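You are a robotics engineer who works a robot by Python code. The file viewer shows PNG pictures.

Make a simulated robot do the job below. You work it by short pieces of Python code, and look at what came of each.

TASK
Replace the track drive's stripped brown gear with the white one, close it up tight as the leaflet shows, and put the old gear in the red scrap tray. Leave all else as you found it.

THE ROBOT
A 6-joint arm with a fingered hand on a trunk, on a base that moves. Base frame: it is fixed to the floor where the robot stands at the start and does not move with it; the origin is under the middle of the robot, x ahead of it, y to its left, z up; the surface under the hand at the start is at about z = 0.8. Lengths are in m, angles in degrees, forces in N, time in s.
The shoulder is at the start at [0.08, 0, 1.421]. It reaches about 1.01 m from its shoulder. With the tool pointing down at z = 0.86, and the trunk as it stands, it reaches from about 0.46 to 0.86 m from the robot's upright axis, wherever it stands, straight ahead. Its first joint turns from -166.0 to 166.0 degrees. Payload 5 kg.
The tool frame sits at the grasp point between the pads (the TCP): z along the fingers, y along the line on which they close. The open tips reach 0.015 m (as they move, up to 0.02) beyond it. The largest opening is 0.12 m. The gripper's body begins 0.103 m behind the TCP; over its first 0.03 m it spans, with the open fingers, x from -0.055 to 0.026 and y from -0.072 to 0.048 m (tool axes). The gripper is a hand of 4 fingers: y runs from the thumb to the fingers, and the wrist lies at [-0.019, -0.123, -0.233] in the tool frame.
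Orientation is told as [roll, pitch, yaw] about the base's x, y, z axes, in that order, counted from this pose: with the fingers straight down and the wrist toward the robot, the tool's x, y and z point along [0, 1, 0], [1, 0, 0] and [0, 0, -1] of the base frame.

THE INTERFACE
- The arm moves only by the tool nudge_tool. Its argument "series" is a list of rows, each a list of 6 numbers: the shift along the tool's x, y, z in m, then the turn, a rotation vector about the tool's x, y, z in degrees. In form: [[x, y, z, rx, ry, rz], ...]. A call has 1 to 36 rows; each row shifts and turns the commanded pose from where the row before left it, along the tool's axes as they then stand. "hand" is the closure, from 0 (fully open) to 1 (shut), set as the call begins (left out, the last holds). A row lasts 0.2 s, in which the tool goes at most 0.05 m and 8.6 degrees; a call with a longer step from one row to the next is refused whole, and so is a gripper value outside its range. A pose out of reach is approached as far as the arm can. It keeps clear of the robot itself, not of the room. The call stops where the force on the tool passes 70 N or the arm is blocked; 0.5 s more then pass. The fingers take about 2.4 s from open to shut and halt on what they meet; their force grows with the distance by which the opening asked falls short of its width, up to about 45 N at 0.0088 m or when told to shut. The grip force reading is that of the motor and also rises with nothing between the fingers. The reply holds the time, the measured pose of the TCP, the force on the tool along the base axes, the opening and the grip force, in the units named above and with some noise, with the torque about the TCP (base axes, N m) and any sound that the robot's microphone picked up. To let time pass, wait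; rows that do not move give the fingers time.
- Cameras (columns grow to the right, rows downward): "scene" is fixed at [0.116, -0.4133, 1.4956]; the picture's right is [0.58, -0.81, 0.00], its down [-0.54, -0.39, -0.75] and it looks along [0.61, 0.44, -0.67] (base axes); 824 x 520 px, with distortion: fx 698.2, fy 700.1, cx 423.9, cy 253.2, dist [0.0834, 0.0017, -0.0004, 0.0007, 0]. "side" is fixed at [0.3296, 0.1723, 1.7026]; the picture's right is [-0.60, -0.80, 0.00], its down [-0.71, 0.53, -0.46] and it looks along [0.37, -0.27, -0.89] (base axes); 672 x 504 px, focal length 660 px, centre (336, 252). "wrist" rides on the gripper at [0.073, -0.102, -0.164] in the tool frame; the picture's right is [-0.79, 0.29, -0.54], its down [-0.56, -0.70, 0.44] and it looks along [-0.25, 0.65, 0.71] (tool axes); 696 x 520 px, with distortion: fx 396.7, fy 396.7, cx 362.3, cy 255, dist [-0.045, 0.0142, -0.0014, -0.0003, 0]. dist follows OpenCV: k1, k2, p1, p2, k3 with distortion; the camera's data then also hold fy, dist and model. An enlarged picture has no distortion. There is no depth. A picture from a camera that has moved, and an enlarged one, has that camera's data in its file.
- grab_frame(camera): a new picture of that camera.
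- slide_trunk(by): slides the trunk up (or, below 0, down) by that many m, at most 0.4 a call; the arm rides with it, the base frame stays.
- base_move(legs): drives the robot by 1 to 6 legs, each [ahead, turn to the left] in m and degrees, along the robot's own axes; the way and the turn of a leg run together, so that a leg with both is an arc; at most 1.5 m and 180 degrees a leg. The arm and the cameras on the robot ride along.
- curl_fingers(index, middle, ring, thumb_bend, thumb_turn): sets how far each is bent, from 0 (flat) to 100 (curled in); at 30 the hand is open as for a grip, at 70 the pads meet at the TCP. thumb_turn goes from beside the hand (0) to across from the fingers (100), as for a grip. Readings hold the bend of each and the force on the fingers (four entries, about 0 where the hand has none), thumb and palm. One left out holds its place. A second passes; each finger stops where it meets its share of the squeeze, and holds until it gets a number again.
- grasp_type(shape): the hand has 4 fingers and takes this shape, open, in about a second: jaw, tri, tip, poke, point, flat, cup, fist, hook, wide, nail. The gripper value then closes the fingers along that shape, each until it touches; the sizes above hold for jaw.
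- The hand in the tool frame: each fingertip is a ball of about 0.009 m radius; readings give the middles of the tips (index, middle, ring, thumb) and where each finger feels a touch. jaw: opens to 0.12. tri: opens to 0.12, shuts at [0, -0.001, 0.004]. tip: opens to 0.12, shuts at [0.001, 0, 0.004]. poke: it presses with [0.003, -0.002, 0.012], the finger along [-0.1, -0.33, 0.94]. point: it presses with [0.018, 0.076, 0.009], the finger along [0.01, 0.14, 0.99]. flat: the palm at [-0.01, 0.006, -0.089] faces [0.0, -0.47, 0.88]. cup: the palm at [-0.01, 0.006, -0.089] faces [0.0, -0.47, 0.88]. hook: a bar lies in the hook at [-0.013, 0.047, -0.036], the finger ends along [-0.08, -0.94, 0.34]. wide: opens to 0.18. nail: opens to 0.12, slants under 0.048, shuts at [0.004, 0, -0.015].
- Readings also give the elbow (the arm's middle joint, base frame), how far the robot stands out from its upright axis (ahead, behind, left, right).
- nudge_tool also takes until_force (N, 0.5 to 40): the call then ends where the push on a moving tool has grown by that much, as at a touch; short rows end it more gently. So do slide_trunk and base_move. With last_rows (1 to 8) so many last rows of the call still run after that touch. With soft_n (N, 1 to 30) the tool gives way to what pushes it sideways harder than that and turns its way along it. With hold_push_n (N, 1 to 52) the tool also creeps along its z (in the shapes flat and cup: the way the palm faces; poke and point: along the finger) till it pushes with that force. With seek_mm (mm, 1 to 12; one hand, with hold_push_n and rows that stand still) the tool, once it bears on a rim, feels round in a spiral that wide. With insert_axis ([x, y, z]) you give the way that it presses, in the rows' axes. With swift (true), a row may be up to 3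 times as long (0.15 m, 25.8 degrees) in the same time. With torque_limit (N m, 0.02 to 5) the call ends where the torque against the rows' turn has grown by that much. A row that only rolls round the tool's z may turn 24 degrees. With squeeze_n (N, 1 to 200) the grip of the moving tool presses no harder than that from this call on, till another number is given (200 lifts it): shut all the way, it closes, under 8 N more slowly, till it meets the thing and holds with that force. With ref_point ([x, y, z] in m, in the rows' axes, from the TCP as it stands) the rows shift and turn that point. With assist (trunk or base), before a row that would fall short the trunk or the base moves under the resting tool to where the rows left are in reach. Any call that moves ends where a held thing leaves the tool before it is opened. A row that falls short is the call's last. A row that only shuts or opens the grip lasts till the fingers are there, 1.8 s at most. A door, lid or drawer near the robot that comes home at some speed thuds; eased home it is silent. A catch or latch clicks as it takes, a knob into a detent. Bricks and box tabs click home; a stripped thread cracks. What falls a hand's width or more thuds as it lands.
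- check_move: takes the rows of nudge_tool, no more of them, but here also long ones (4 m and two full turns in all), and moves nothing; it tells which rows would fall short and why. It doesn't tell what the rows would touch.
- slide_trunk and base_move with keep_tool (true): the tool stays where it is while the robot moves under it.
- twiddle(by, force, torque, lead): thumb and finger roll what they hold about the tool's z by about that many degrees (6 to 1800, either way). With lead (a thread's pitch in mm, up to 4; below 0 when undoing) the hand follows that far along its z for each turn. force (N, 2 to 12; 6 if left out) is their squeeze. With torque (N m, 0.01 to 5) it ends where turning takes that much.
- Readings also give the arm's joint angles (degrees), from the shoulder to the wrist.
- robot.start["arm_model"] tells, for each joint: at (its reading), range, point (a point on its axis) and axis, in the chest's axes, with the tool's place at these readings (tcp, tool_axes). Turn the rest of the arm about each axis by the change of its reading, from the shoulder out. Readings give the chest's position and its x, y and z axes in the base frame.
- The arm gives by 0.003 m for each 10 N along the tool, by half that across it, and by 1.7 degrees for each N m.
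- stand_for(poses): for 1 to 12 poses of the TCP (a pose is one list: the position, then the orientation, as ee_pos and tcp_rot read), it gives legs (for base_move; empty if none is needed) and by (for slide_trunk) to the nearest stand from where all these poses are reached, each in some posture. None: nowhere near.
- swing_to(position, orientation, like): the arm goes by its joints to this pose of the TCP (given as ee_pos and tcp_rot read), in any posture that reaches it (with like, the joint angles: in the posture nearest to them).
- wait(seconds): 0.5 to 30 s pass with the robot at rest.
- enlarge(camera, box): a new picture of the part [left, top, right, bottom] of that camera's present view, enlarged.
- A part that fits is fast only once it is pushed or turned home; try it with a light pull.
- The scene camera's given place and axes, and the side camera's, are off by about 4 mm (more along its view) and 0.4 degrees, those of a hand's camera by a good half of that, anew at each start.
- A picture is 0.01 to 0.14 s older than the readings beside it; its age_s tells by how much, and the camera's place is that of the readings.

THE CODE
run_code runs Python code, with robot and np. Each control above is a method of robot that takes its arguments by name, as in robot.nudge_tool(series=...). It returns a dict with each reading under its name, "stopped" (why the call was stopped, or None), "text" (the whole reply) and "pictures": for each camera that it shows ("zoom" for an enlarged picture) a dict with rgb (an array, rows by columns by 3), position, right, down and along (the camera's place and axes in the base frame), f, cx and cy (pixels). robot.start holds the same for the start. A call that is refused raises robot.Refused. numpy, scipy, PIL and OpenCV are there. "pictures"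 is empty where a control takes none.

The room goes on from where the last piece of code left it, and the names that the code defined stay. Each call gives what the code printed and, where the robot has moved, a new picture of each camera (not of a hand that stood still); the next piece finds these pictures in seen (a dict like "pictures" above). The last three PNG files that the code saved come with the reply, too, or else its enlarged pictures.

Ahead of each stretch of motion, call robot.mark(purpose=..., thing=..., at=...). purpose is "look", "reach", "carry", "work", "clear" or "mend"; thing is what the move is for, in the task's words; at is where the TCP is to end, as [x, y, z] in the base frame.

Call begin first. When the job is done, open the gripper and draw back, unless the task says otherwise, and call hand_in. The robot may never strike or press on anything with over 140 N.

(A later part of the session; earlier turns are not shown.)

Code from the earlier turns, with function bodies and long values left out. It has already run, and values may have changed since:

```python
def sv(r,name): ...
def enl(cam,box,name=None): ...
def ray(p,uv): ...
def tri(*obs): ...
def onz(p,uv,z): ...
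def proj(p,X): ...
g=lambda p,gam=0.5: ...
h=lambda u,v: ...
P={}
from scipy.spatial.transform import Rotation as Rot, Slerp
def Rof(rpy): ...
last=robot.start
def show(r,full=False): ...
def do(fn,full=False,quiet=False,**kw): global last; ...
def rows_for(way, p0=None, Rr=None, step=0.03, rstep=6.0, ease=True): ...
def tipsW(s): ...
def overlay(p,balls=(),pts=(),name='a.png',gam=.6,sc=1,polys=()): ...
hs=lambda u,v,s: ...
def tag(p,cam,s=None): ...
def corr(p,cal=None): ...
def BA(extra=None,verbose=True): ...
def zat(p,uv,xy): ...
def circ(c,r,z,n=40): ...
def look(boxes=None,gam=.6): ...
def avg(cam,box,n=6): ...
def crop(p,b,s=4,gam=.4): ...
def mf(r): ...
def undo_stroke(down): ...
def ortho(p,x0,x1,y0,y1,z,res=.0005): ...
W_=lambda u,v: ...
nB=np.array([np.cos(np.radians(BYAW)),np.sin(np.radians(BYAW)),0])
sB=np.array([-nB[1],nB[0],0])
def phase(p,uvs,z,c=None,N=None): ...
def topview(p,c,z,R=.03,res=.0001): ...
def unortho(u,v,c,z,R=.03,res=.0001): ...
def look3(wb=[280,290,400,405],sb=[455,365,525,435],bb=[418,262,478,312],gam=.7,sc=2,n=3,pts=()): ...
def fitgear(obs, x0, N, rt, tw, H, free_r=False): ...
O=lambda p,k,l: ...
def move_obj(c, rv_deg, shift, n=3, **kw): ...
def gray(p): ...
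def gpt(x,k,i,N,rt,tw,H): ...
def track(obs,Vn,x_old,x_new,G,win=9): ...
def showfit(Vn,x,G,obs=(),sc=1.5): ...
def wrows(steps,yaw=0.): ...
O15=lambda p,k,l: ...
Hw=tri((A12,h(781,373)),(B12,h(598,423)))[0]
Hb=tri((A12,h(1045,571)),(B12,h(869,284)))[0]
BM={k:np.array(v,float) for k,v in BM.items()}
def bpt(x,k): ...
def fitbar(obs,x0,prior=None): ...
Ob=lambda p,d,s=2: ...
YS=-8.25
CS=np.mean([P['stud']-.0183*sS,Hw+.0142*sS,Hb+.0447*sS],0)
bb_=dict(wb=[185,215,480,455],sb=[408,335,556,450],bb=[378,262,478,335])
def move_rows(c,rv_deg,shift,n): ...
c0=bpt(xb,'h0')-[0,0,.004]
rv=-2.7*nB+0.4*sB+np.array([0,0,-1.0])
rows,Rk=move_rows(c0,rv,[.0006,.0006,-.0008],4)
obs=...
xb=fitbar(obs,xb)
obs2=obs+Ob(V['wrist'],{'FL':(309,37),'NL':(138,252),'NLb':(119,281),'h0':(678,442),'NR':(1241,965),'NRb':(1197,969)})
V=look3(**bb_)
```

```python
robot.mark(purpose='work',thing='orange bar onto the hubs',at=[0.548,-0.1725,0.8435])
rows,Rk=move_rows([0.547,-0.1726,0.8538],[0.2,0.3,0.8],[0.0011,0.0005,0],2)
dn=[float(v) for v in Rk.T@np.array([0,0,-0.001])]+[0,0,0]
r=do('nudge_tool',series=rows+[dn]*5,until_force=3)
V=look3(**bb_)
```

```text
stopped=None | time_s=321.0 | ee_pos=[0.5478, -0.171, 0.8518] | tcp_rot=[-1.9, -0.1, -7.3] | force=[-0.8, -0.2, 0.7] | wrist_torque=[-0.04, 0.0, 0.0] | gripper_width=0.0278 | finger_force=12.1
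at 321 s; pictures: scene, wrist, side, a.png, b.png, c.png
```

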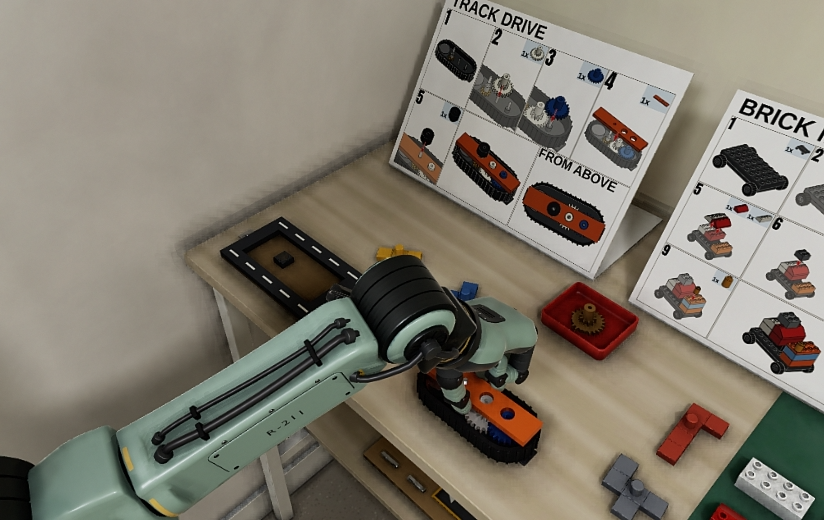

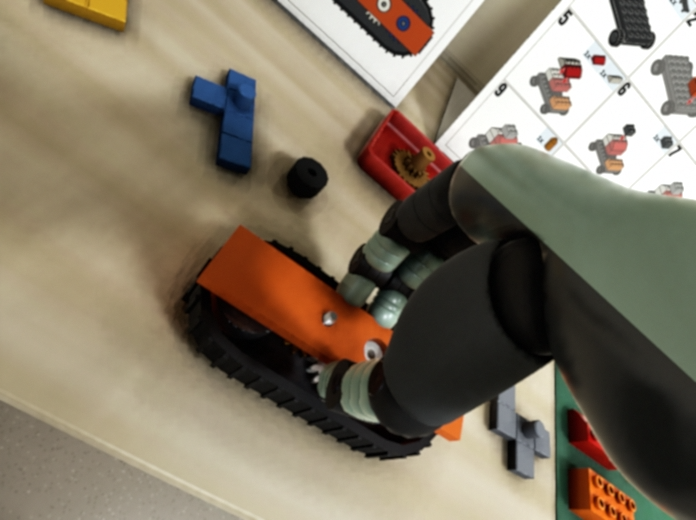

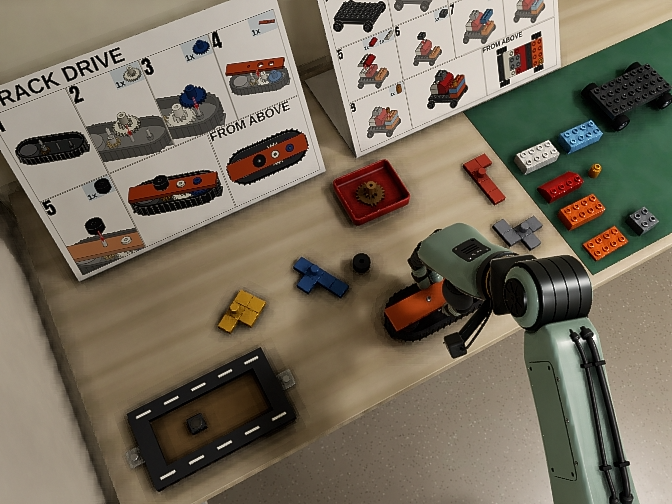

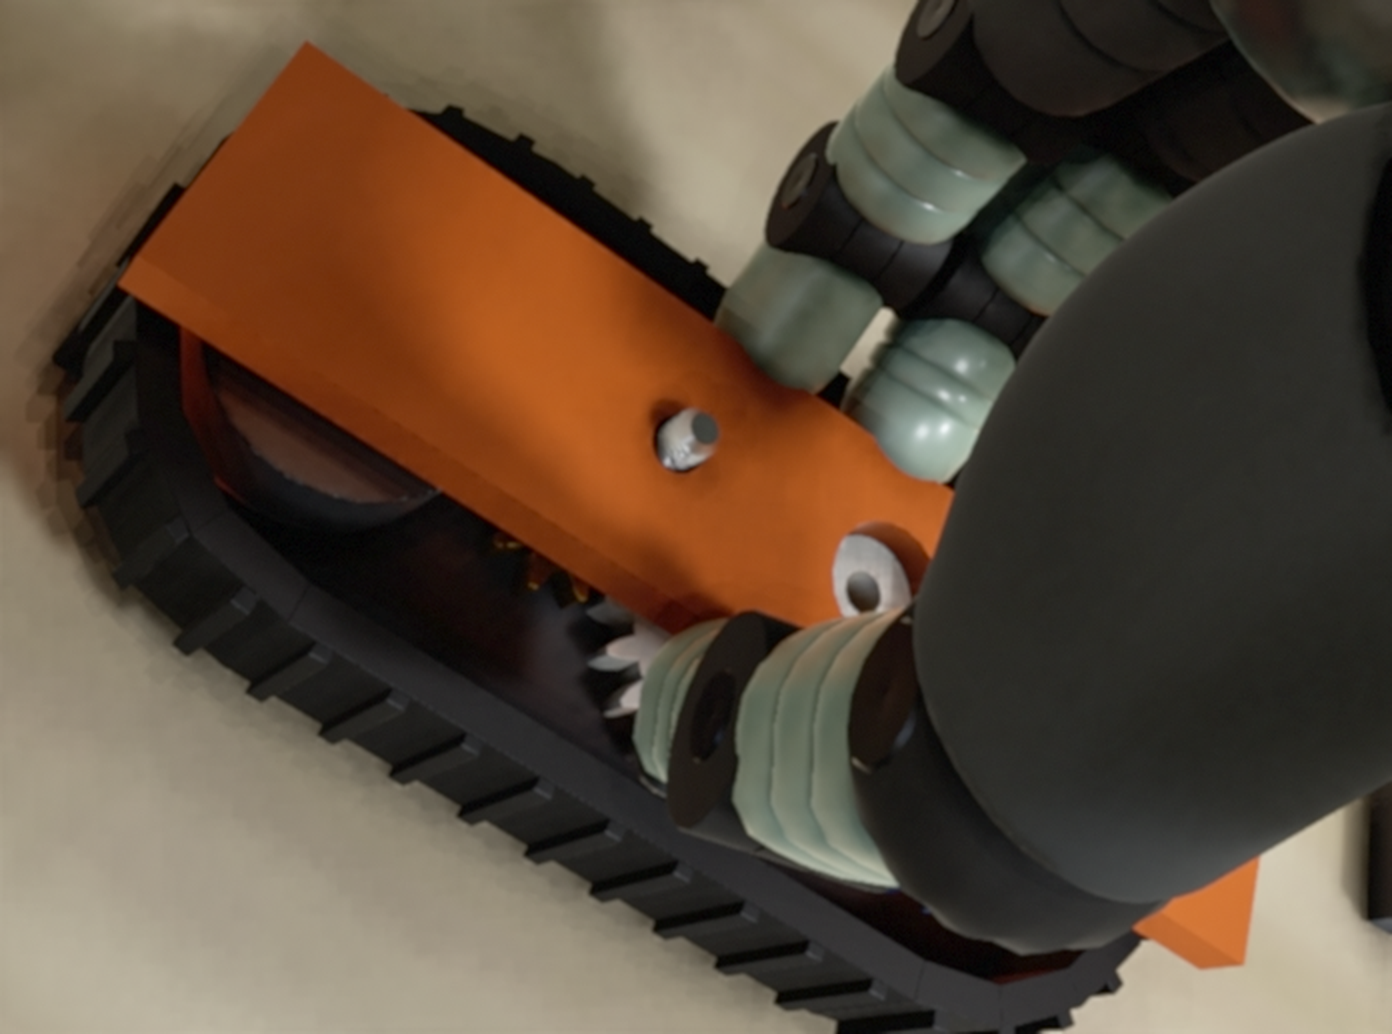

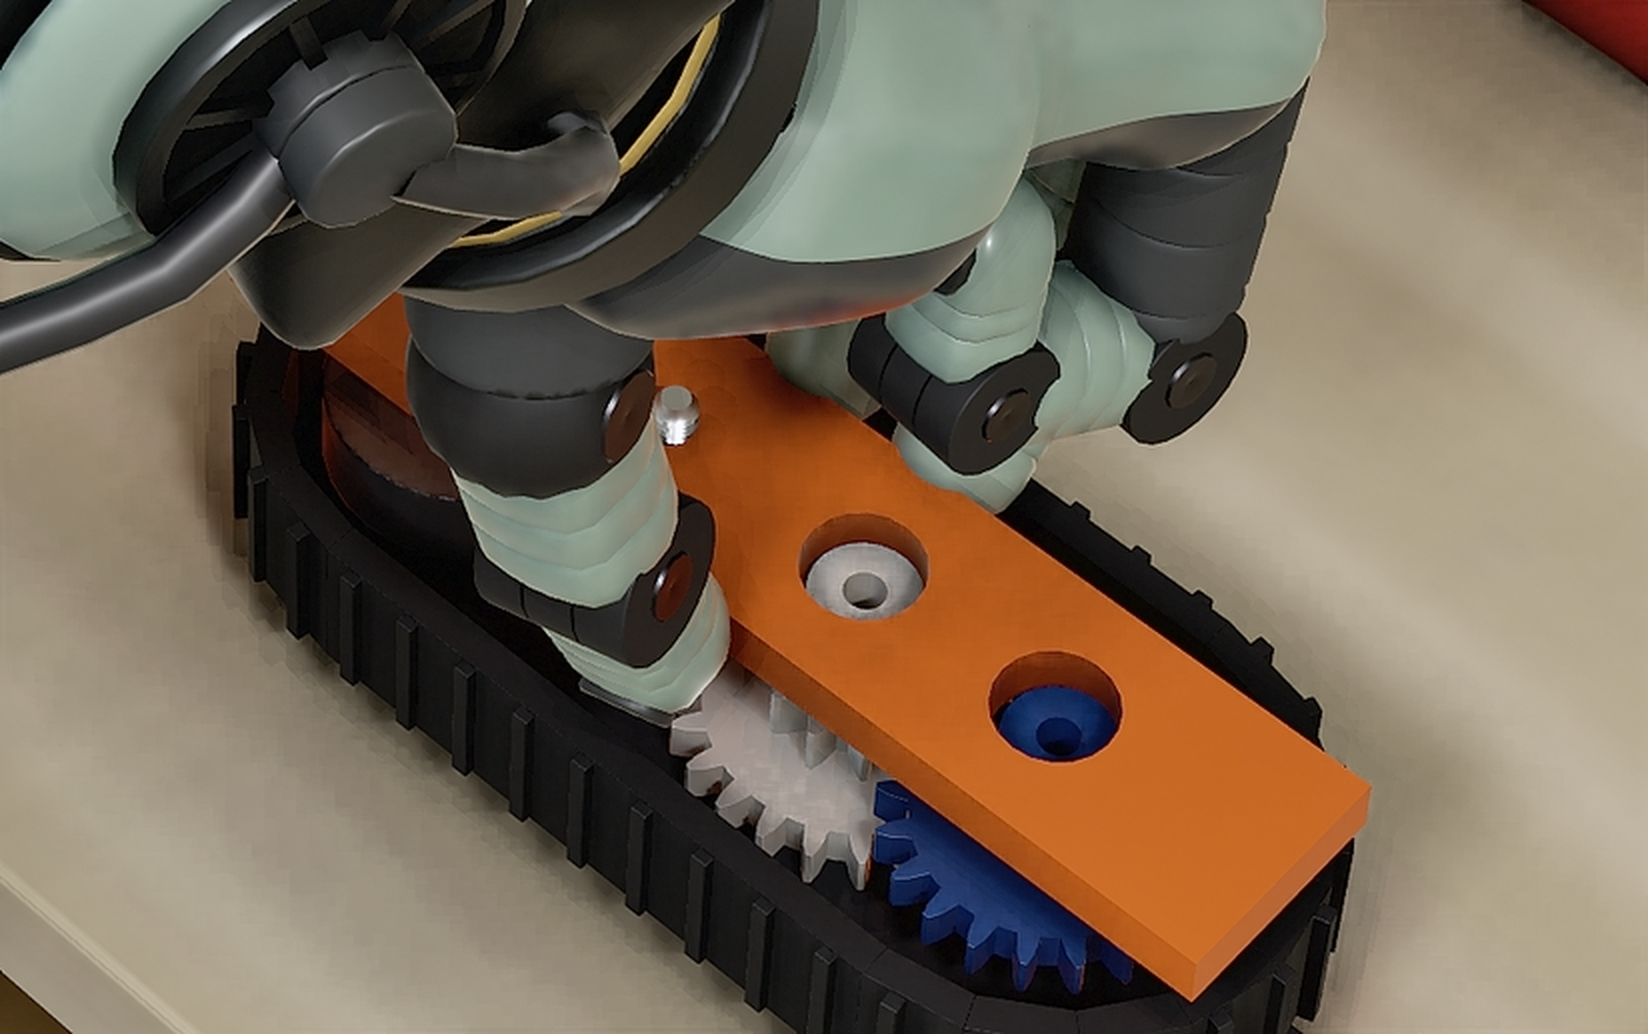

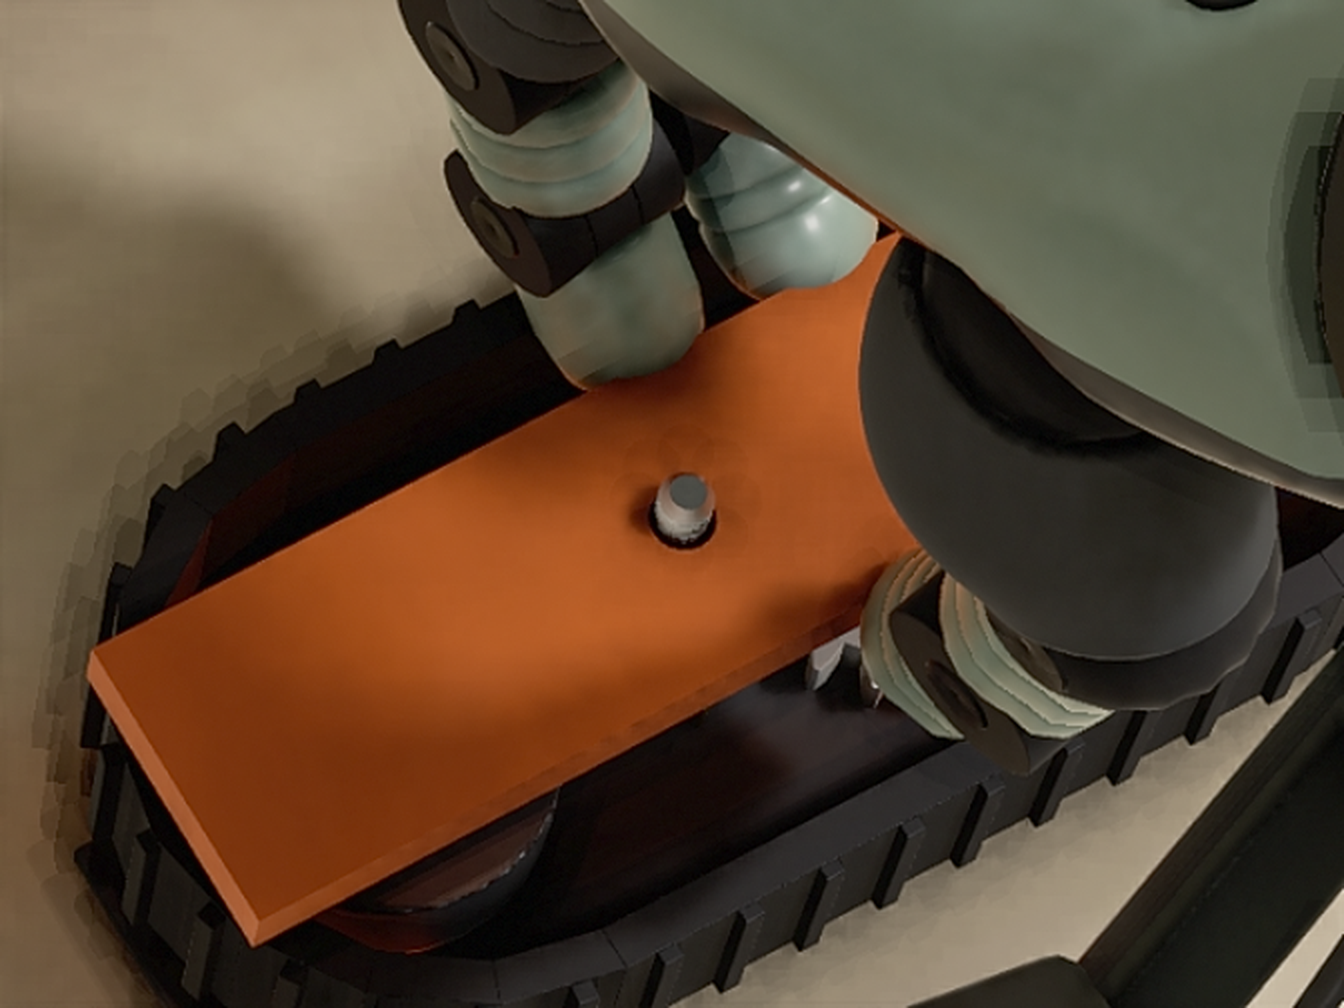

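```python
r=do('nudge_tool',series=wrows([[0,0,-0.001]]*9),until_force=3.5)
V=look3(**bb_)
```

```text
stopped=None | time_s=323.2 | ee_pos=[0.5492, -0.1722, 0.843] | tcp_rot=[-1.9, -0.1, -7.3] | force=[1.3, 0.1, 1.4] | wrist_torque=[0.03, 0.04, 0.0] | gripper_width=0.0278 | finger_force=12.0
at 323 s; pictures: scene, wrist, side, a.png, b.png, c.png
```

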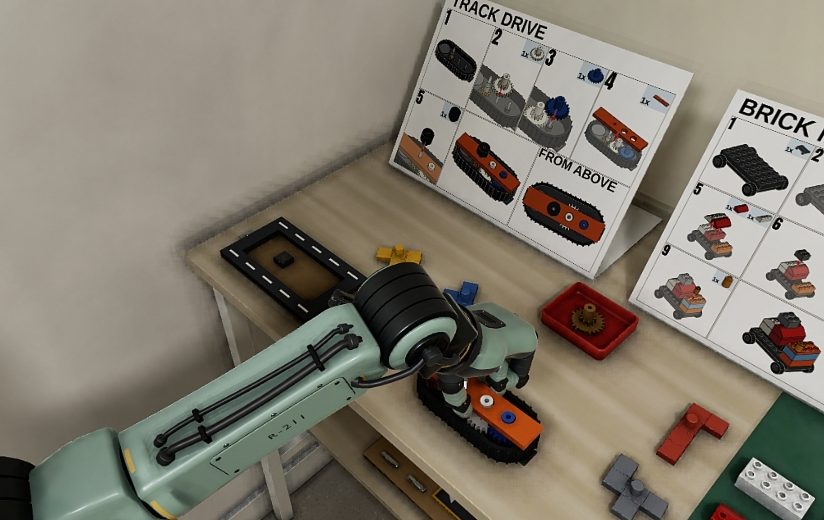

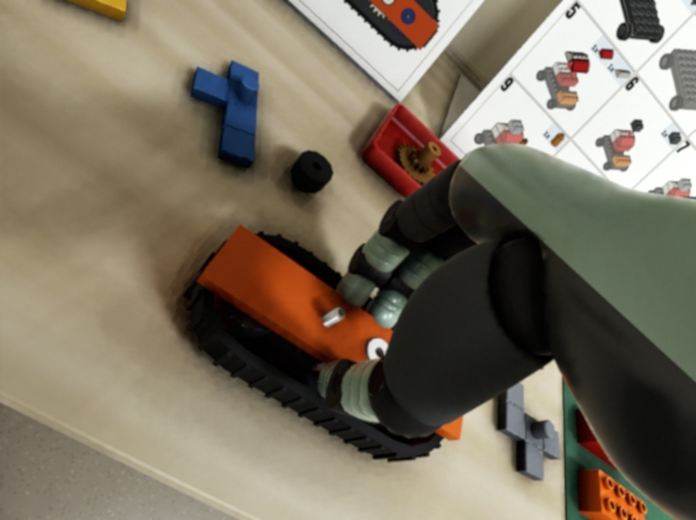

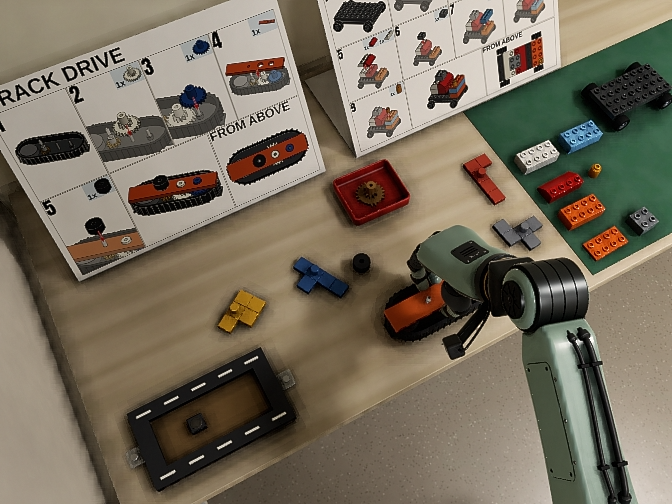

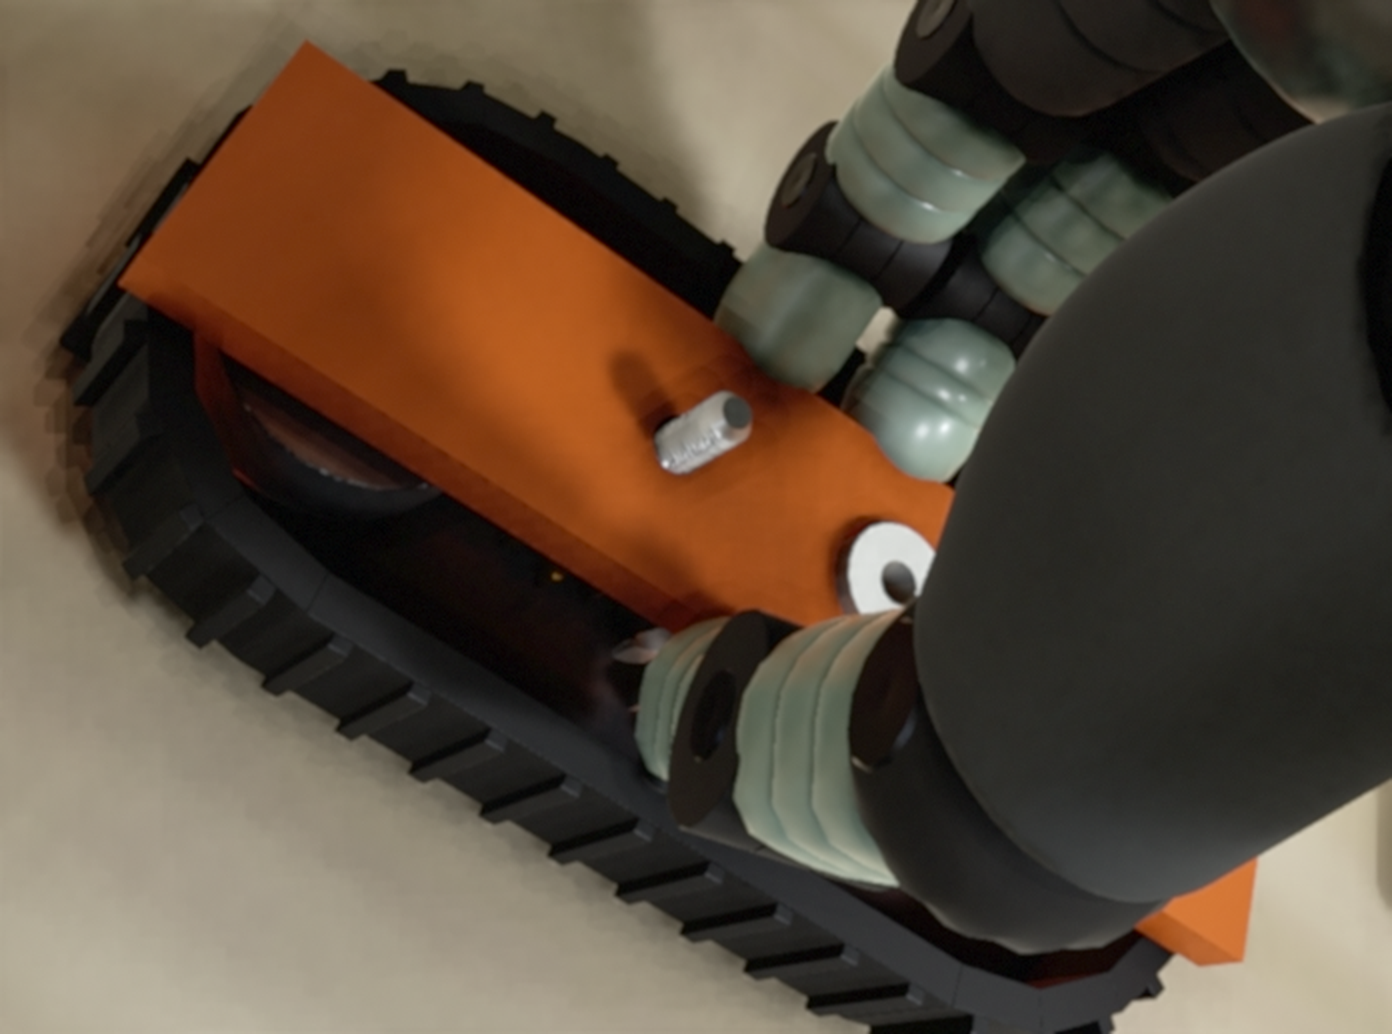

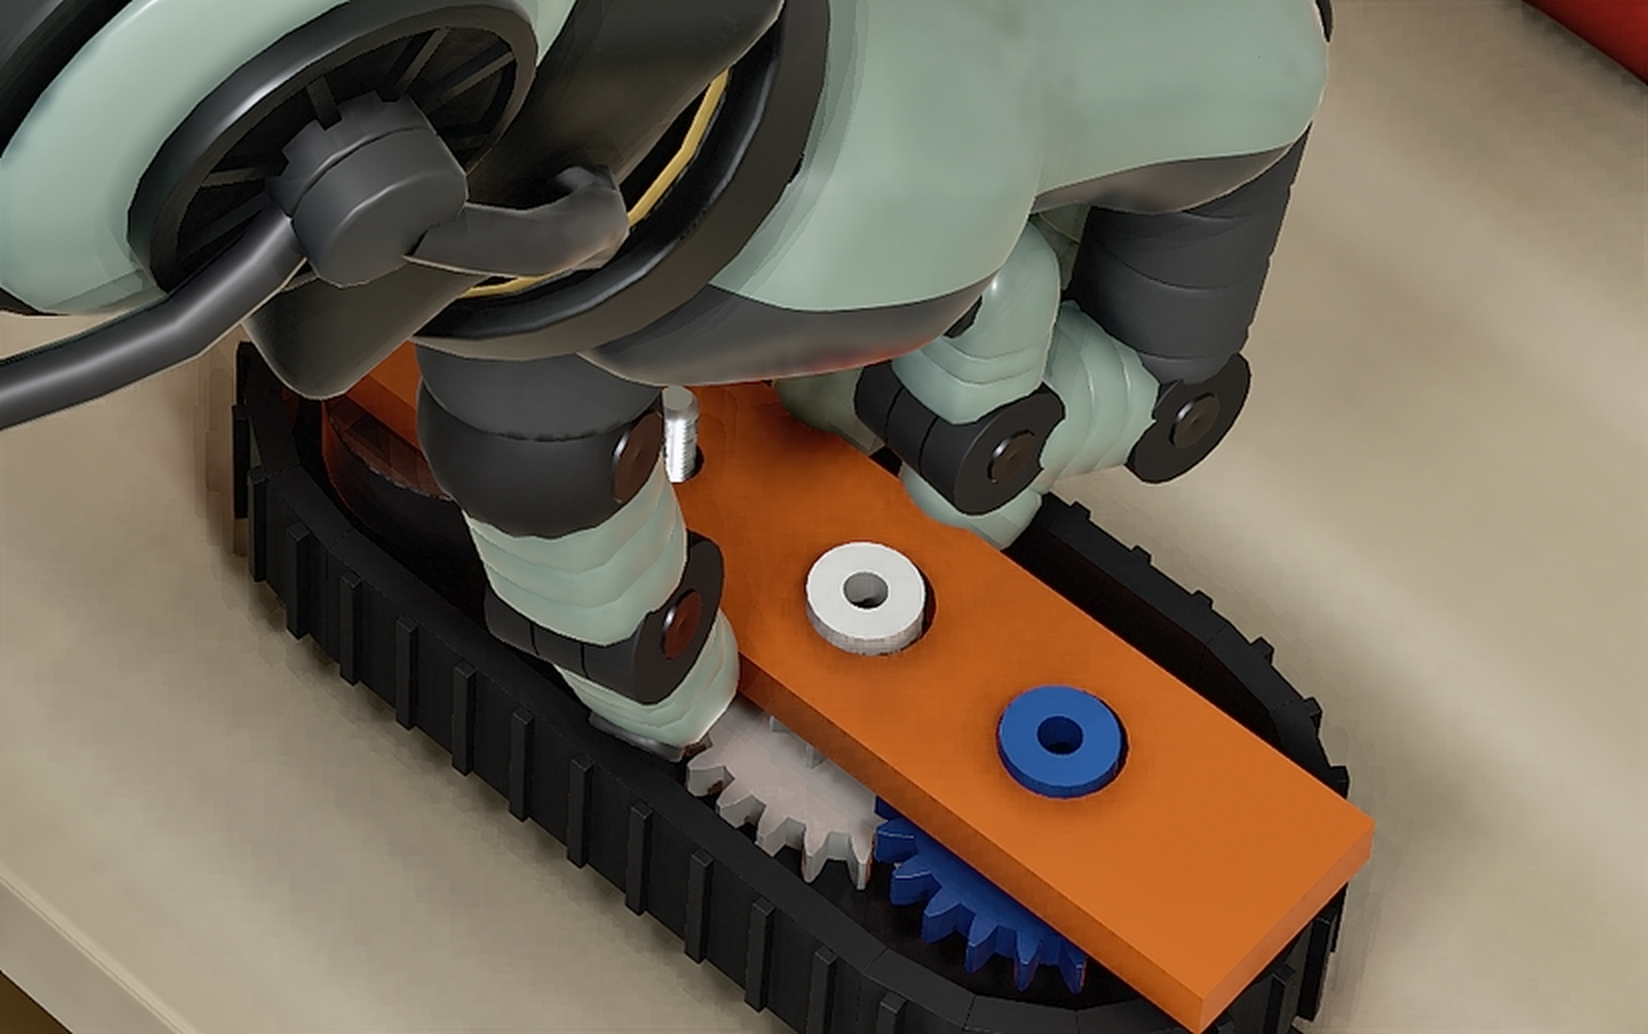

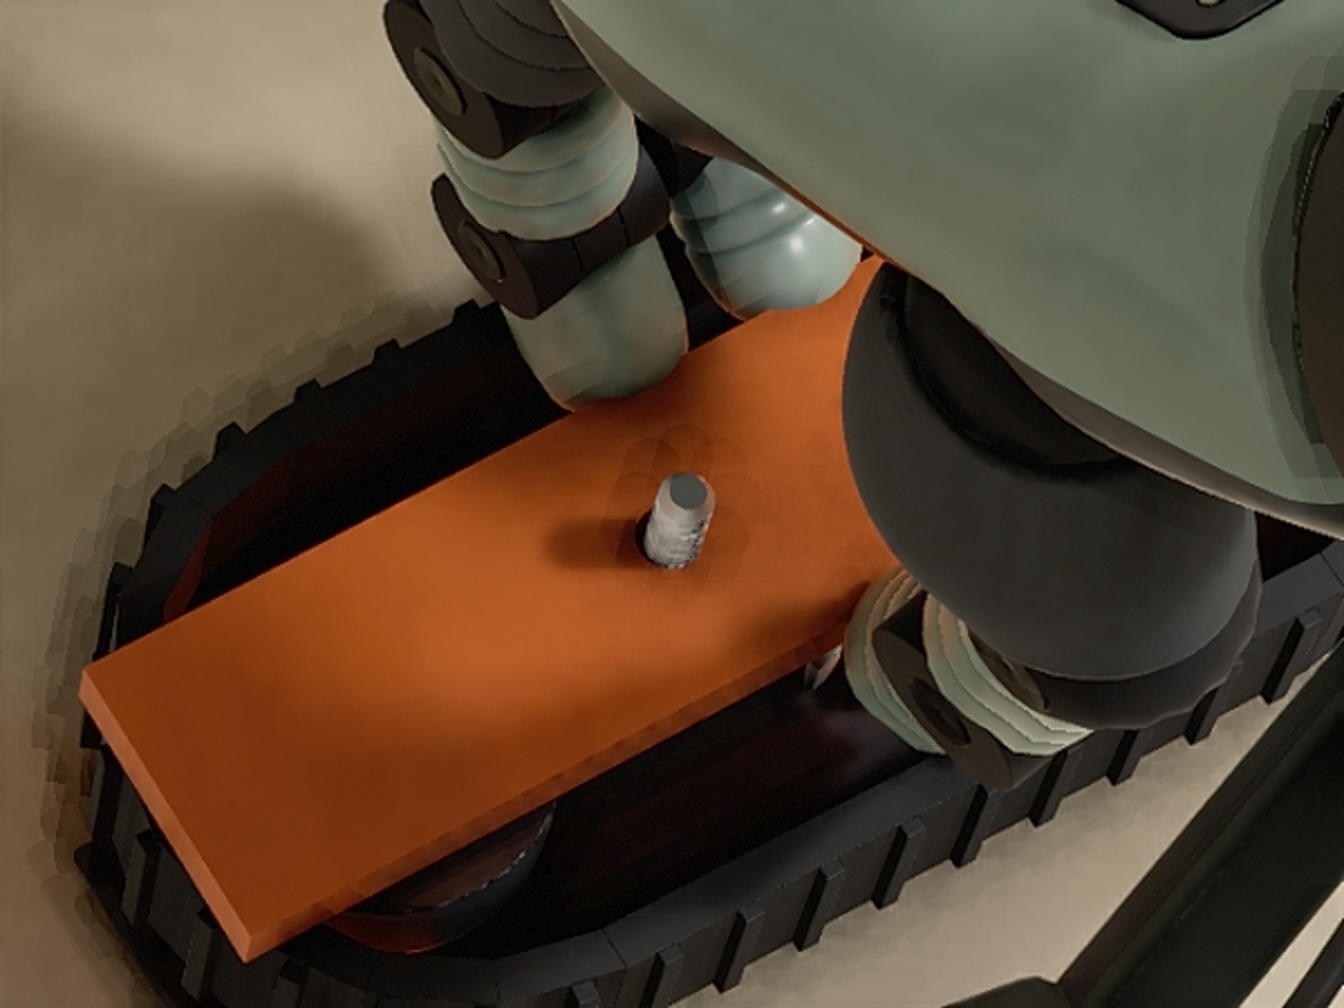

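```python
obs=Ob(V['scene'],{'FR':(1374,822),'NR':(1202,997),'FRb':(1369,860)})+Ob(V['side'],{'FL':(84,666),'NL':(251,933),'NLb':(246,961),'FLb':(79,694)})
xb=fitbar(obs,xb)
for k in ('FL','NL','FR','NR'): print(k,bpt(xb,k),P['bar'+k])
print(last['text'])
```

```text
bar centre [ 0.5491 -0.1726  0.8405] rpy [-0.8145 -0.0156 -7.9014] rms 0.054
FL [ 0.5769 -0.0962  0.8393] [ 0.5761 -0.0957  0.8401]
NL [ 0.5432 -0.0915  0.8393] [ 0.5424 -0.0908  0.8399]
FR [ 0.555  -0.2536  0.8416] [ 0.5531 -0.2537  0.8399]
NR [ 0.5213 -0.249   0.8416] [ 0.5199 -0.2487  0.8401]
time_s: 323.2
ee_pos: [0.5492, -0.1722, 0.843]
tcp_rot: [-1.9, -0.1, -7.3]
force: [1.3, 0.1, 1.4]
wrist_torque: [0.03, 0.04, 0.0]
gripper_width: 0.0278
finger_force: 12.0
shape: tri
bend: [60.0, 60.0, 100.0, 62.0, 100.0]
finger forces: [5.3, 6.6, 0.1, 0.1, 14.6, 0.0]
fingertips: [[0.0108, 0.0239, 0.0037], [-0.0109, 0.0239, 0.005], [-0.0334, -0.0051, -0.0786], [0.0005, -0.0243, 0.0039]]
touch: [[0.0116, 0.0183, 0.0051], [-0.0106, 0.0168, 0.0054], -, [0.0002, -0.0186, 0.0059]]
joint angles: [25.9, 1.2, 0.0, 105.7, 10.1, -71.1, -19.5]
elbow: [0.123, -0.0202, 1.0167]
joints allow a turn about the tool's z of: [120.0, -100.0]
trunk travel left (down, up): [-0.7, 0.14]
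robot x, y, heading: [0.0018, 0.001, -0.0]
stands out: [0.618, 0.296, 0.338, 0.338]
chest position: [-0.0003, -0.0009, 1.4199]
chest axes: [[1.0, 0.0, 0.0], [0.0, 1.0, 0.0], [0.0, 0.0, 1.0]]
at 323 s; pictures: none, as the robot has not moved
```

```python
robot.mark(purpose='clear',thing='orange bar',at=[0.56,-0.165,0.893])
r=do('nudge_tool',series=wrows([[0,0,0.0008],[0,0,0.0012],[0,0,0.002],[0,0,0.004],[0,0,0.008],[0,0,0.012],[0.004,0.002,0.012],[0.007,0.004,0.010]]),hand=0.69)
V=look3(**bb_)
```

```text
stopped=None | time_s=326.1 | ee_pos=[0.5593, -0.1659, 0.8929] | tcp_rot=[-2.2, -0.1, -7.3] | force=[1.4, 0.1, 0.3] | wrist_torque=[0.01, -0.02, 0.01] | gripper_width=0.036 | finger_force=0.1
at 326 s; pictures: scene, wrist, side, a.png, b.png, c.png
```

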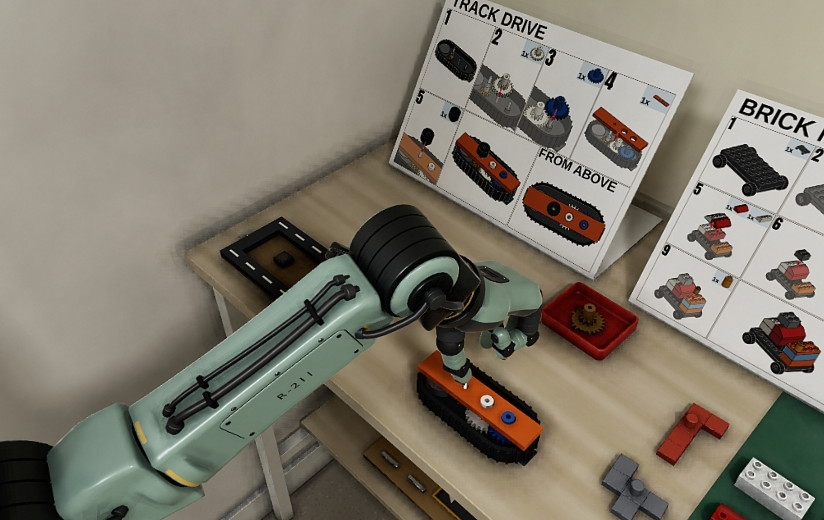

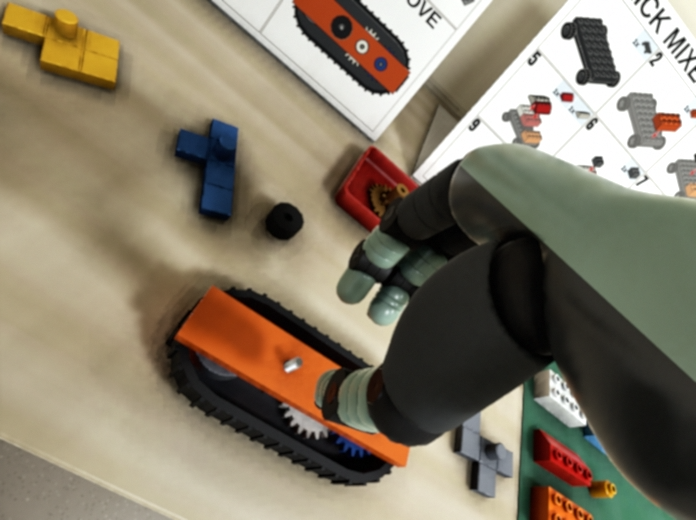

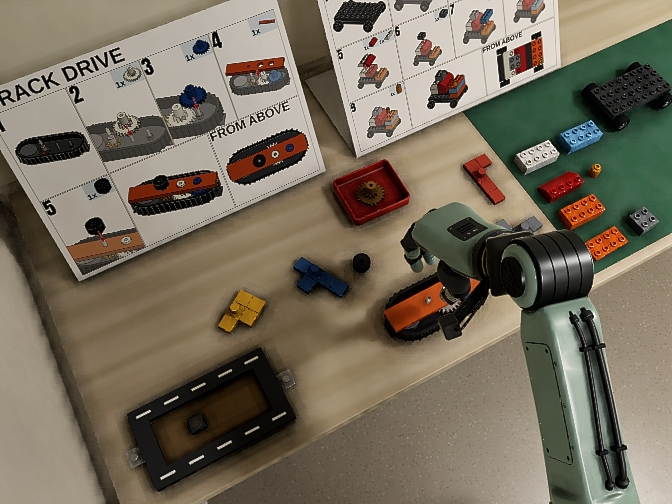

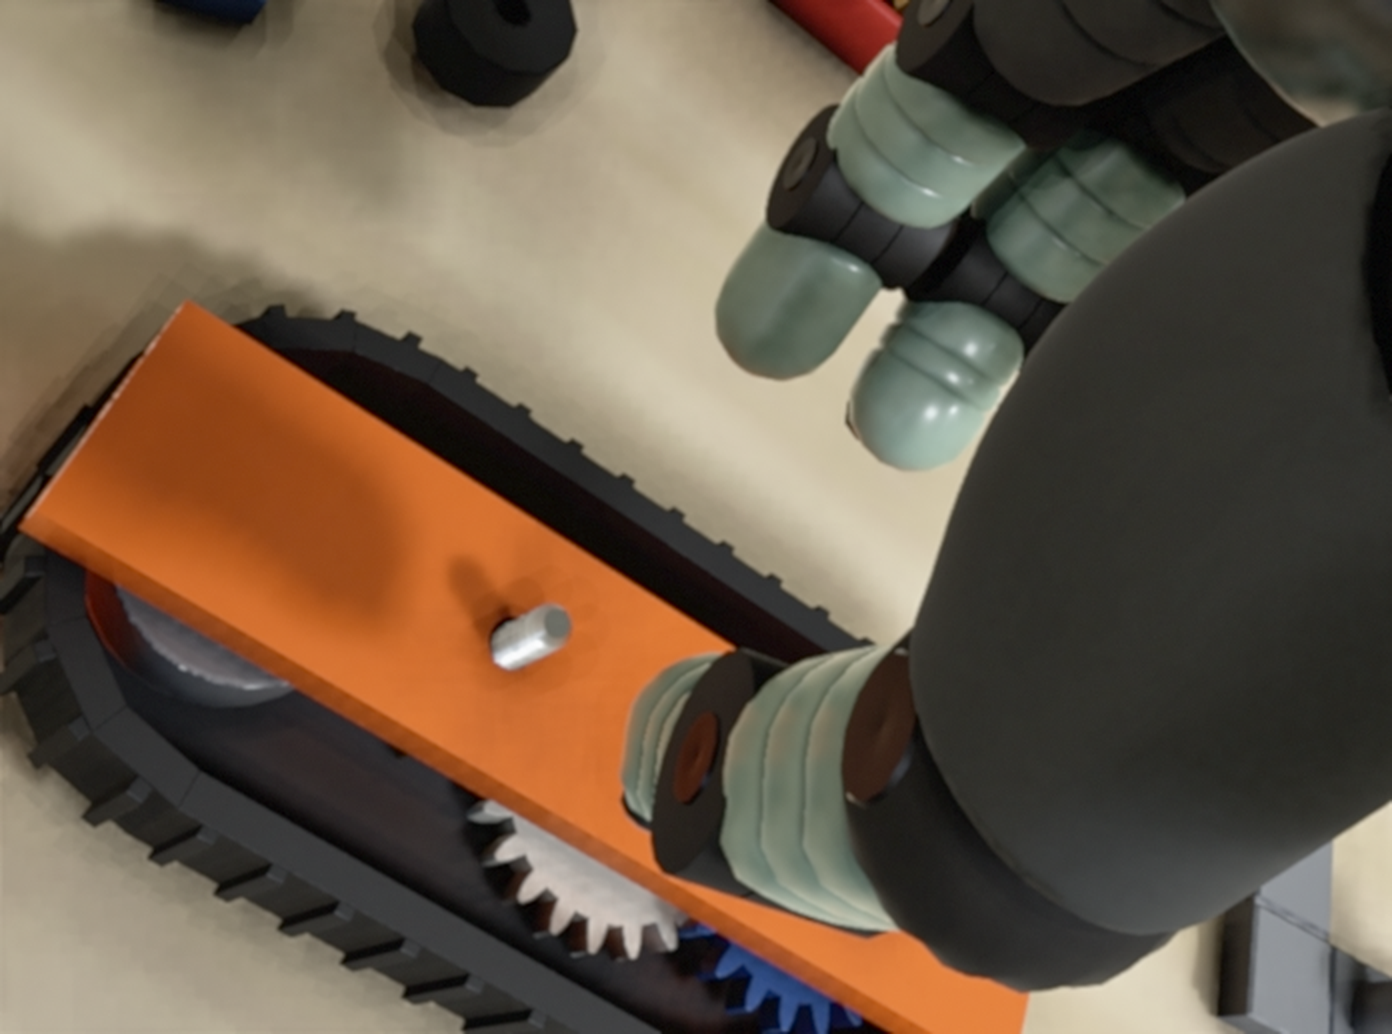

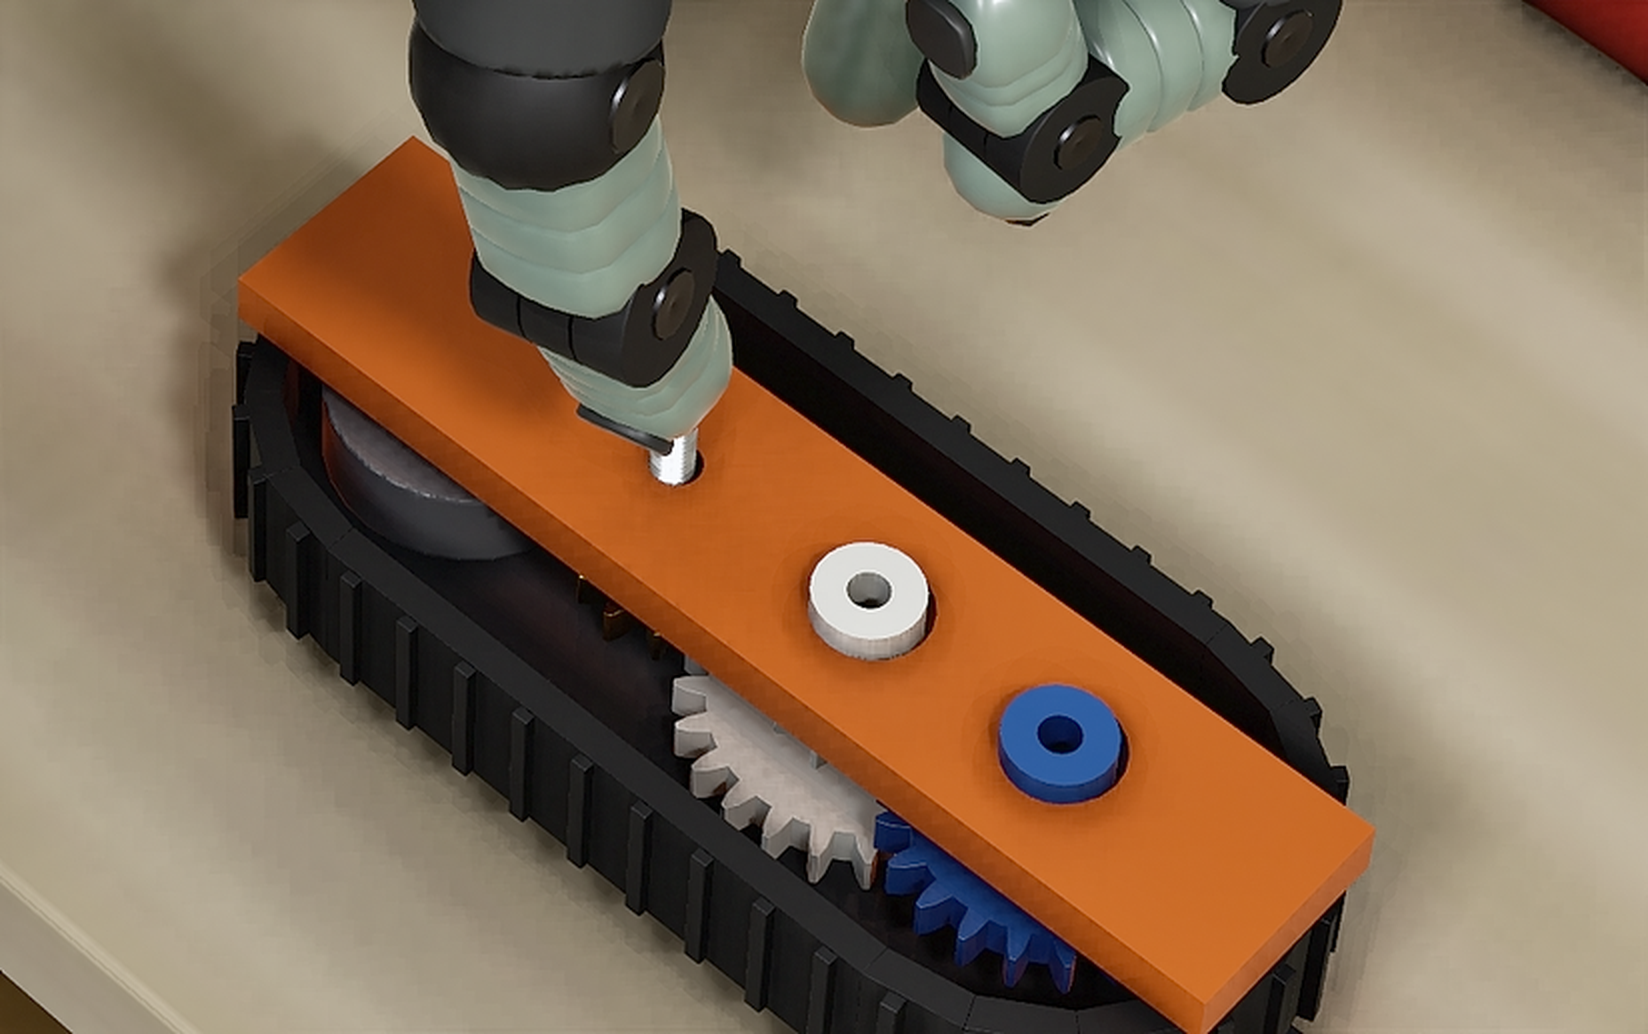

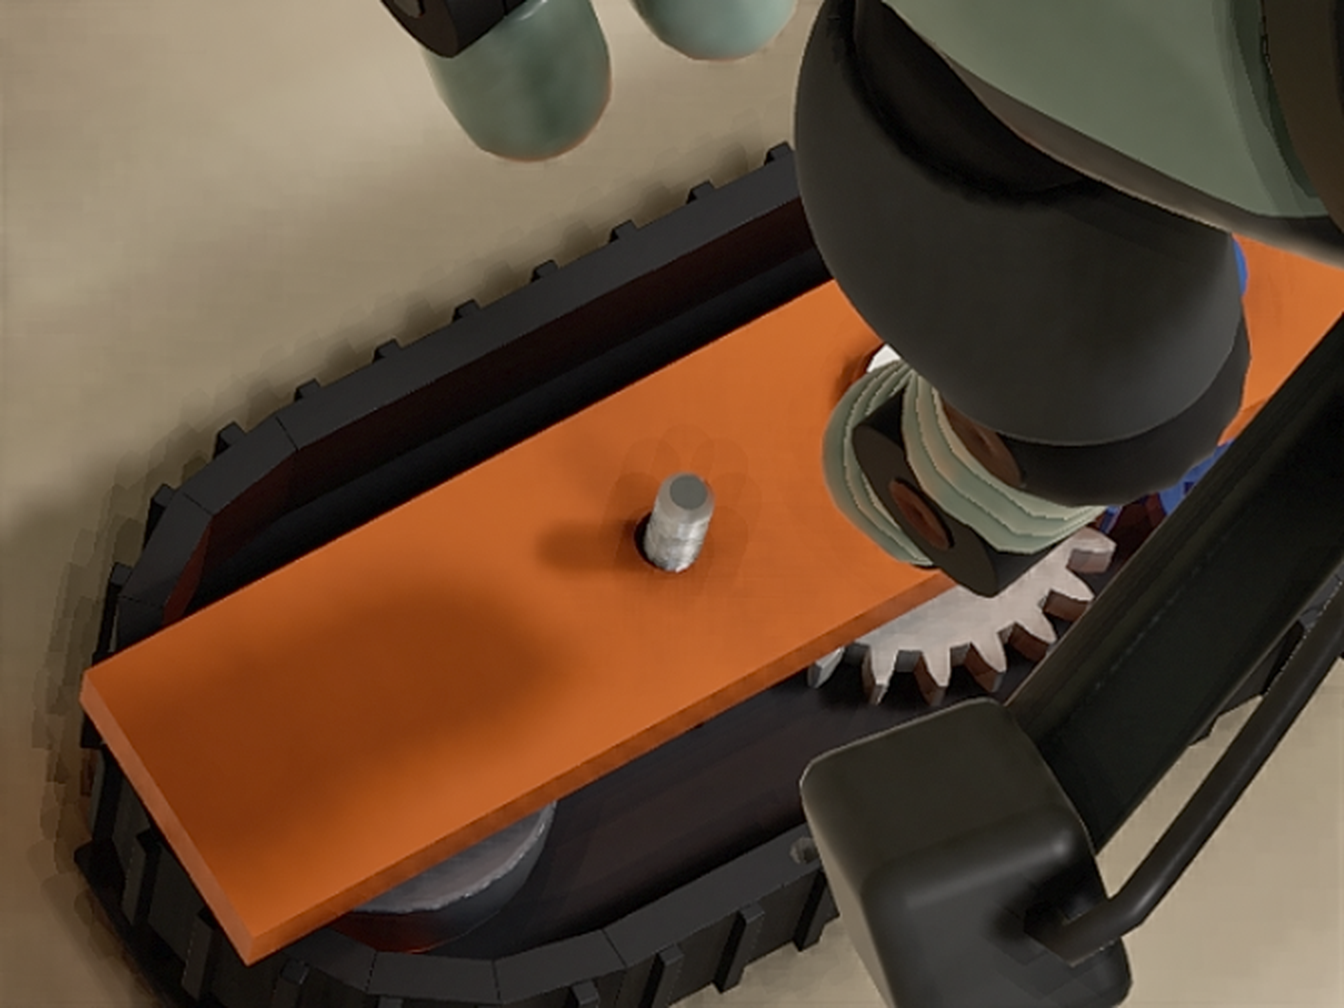

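```python
obs=Ob(V['scene'],{'FR':(1375,830),'NR':(1203,1005),'FRb':(1370,868),'FL':(412,136),'NL':(238,279),'NLb':(239,316)})+Ob(V['side'],{'FL':(86,669),'NL':(252,937),'NLb':(247,965),'FLb':(81,697)})
xb=fitbar(obs,xb)
for k in ('FL','NL','FR','NR'): print(k,bpt(xb,k),P['bar'+k])
print('FL',tri((V['scene'],hs(412,136,2)),(V['side'],hs(86,669,2))),'NL',tri((V['scene'],hs(238,279,2)),(V['side'],hs(252,937,2))))
N=look3(wb=[255,190,315,250],sb=[460,290,520,340],bb=[341,243,381,283],gam=.45)
```

```text
bar centre [ 0.5492 -0.1723  0.8396] rpy [ 0.6819  0.0276 -7.2869] rms 0.206
FL [ 0.5762 -0.0956  0.8405] [ 0.5761 -0.0957  0.8401]
NL [ 0.5424 -0.0913  0.8405] [ 0.5424 -0.0908  0.8399]
FR [ 0.556  -0.2533  0.8386] [ 0.5531 -0.2537  0.8399]
NR [ 0.5223 -0.249   0.8386] [ 0.5199 -0.2487  0.8401]
FL (array([ 0.5759, -0.0956,  0.8406]), [0.000146220788515219, 0.00014622078851517077]) NL (array([ 0.5426, -0.091 ,  0.8403]), [5.995180998818826e-05, 5.995180998844829e-05])
at 326 s; pictures: a.png, b.png, c.png
```

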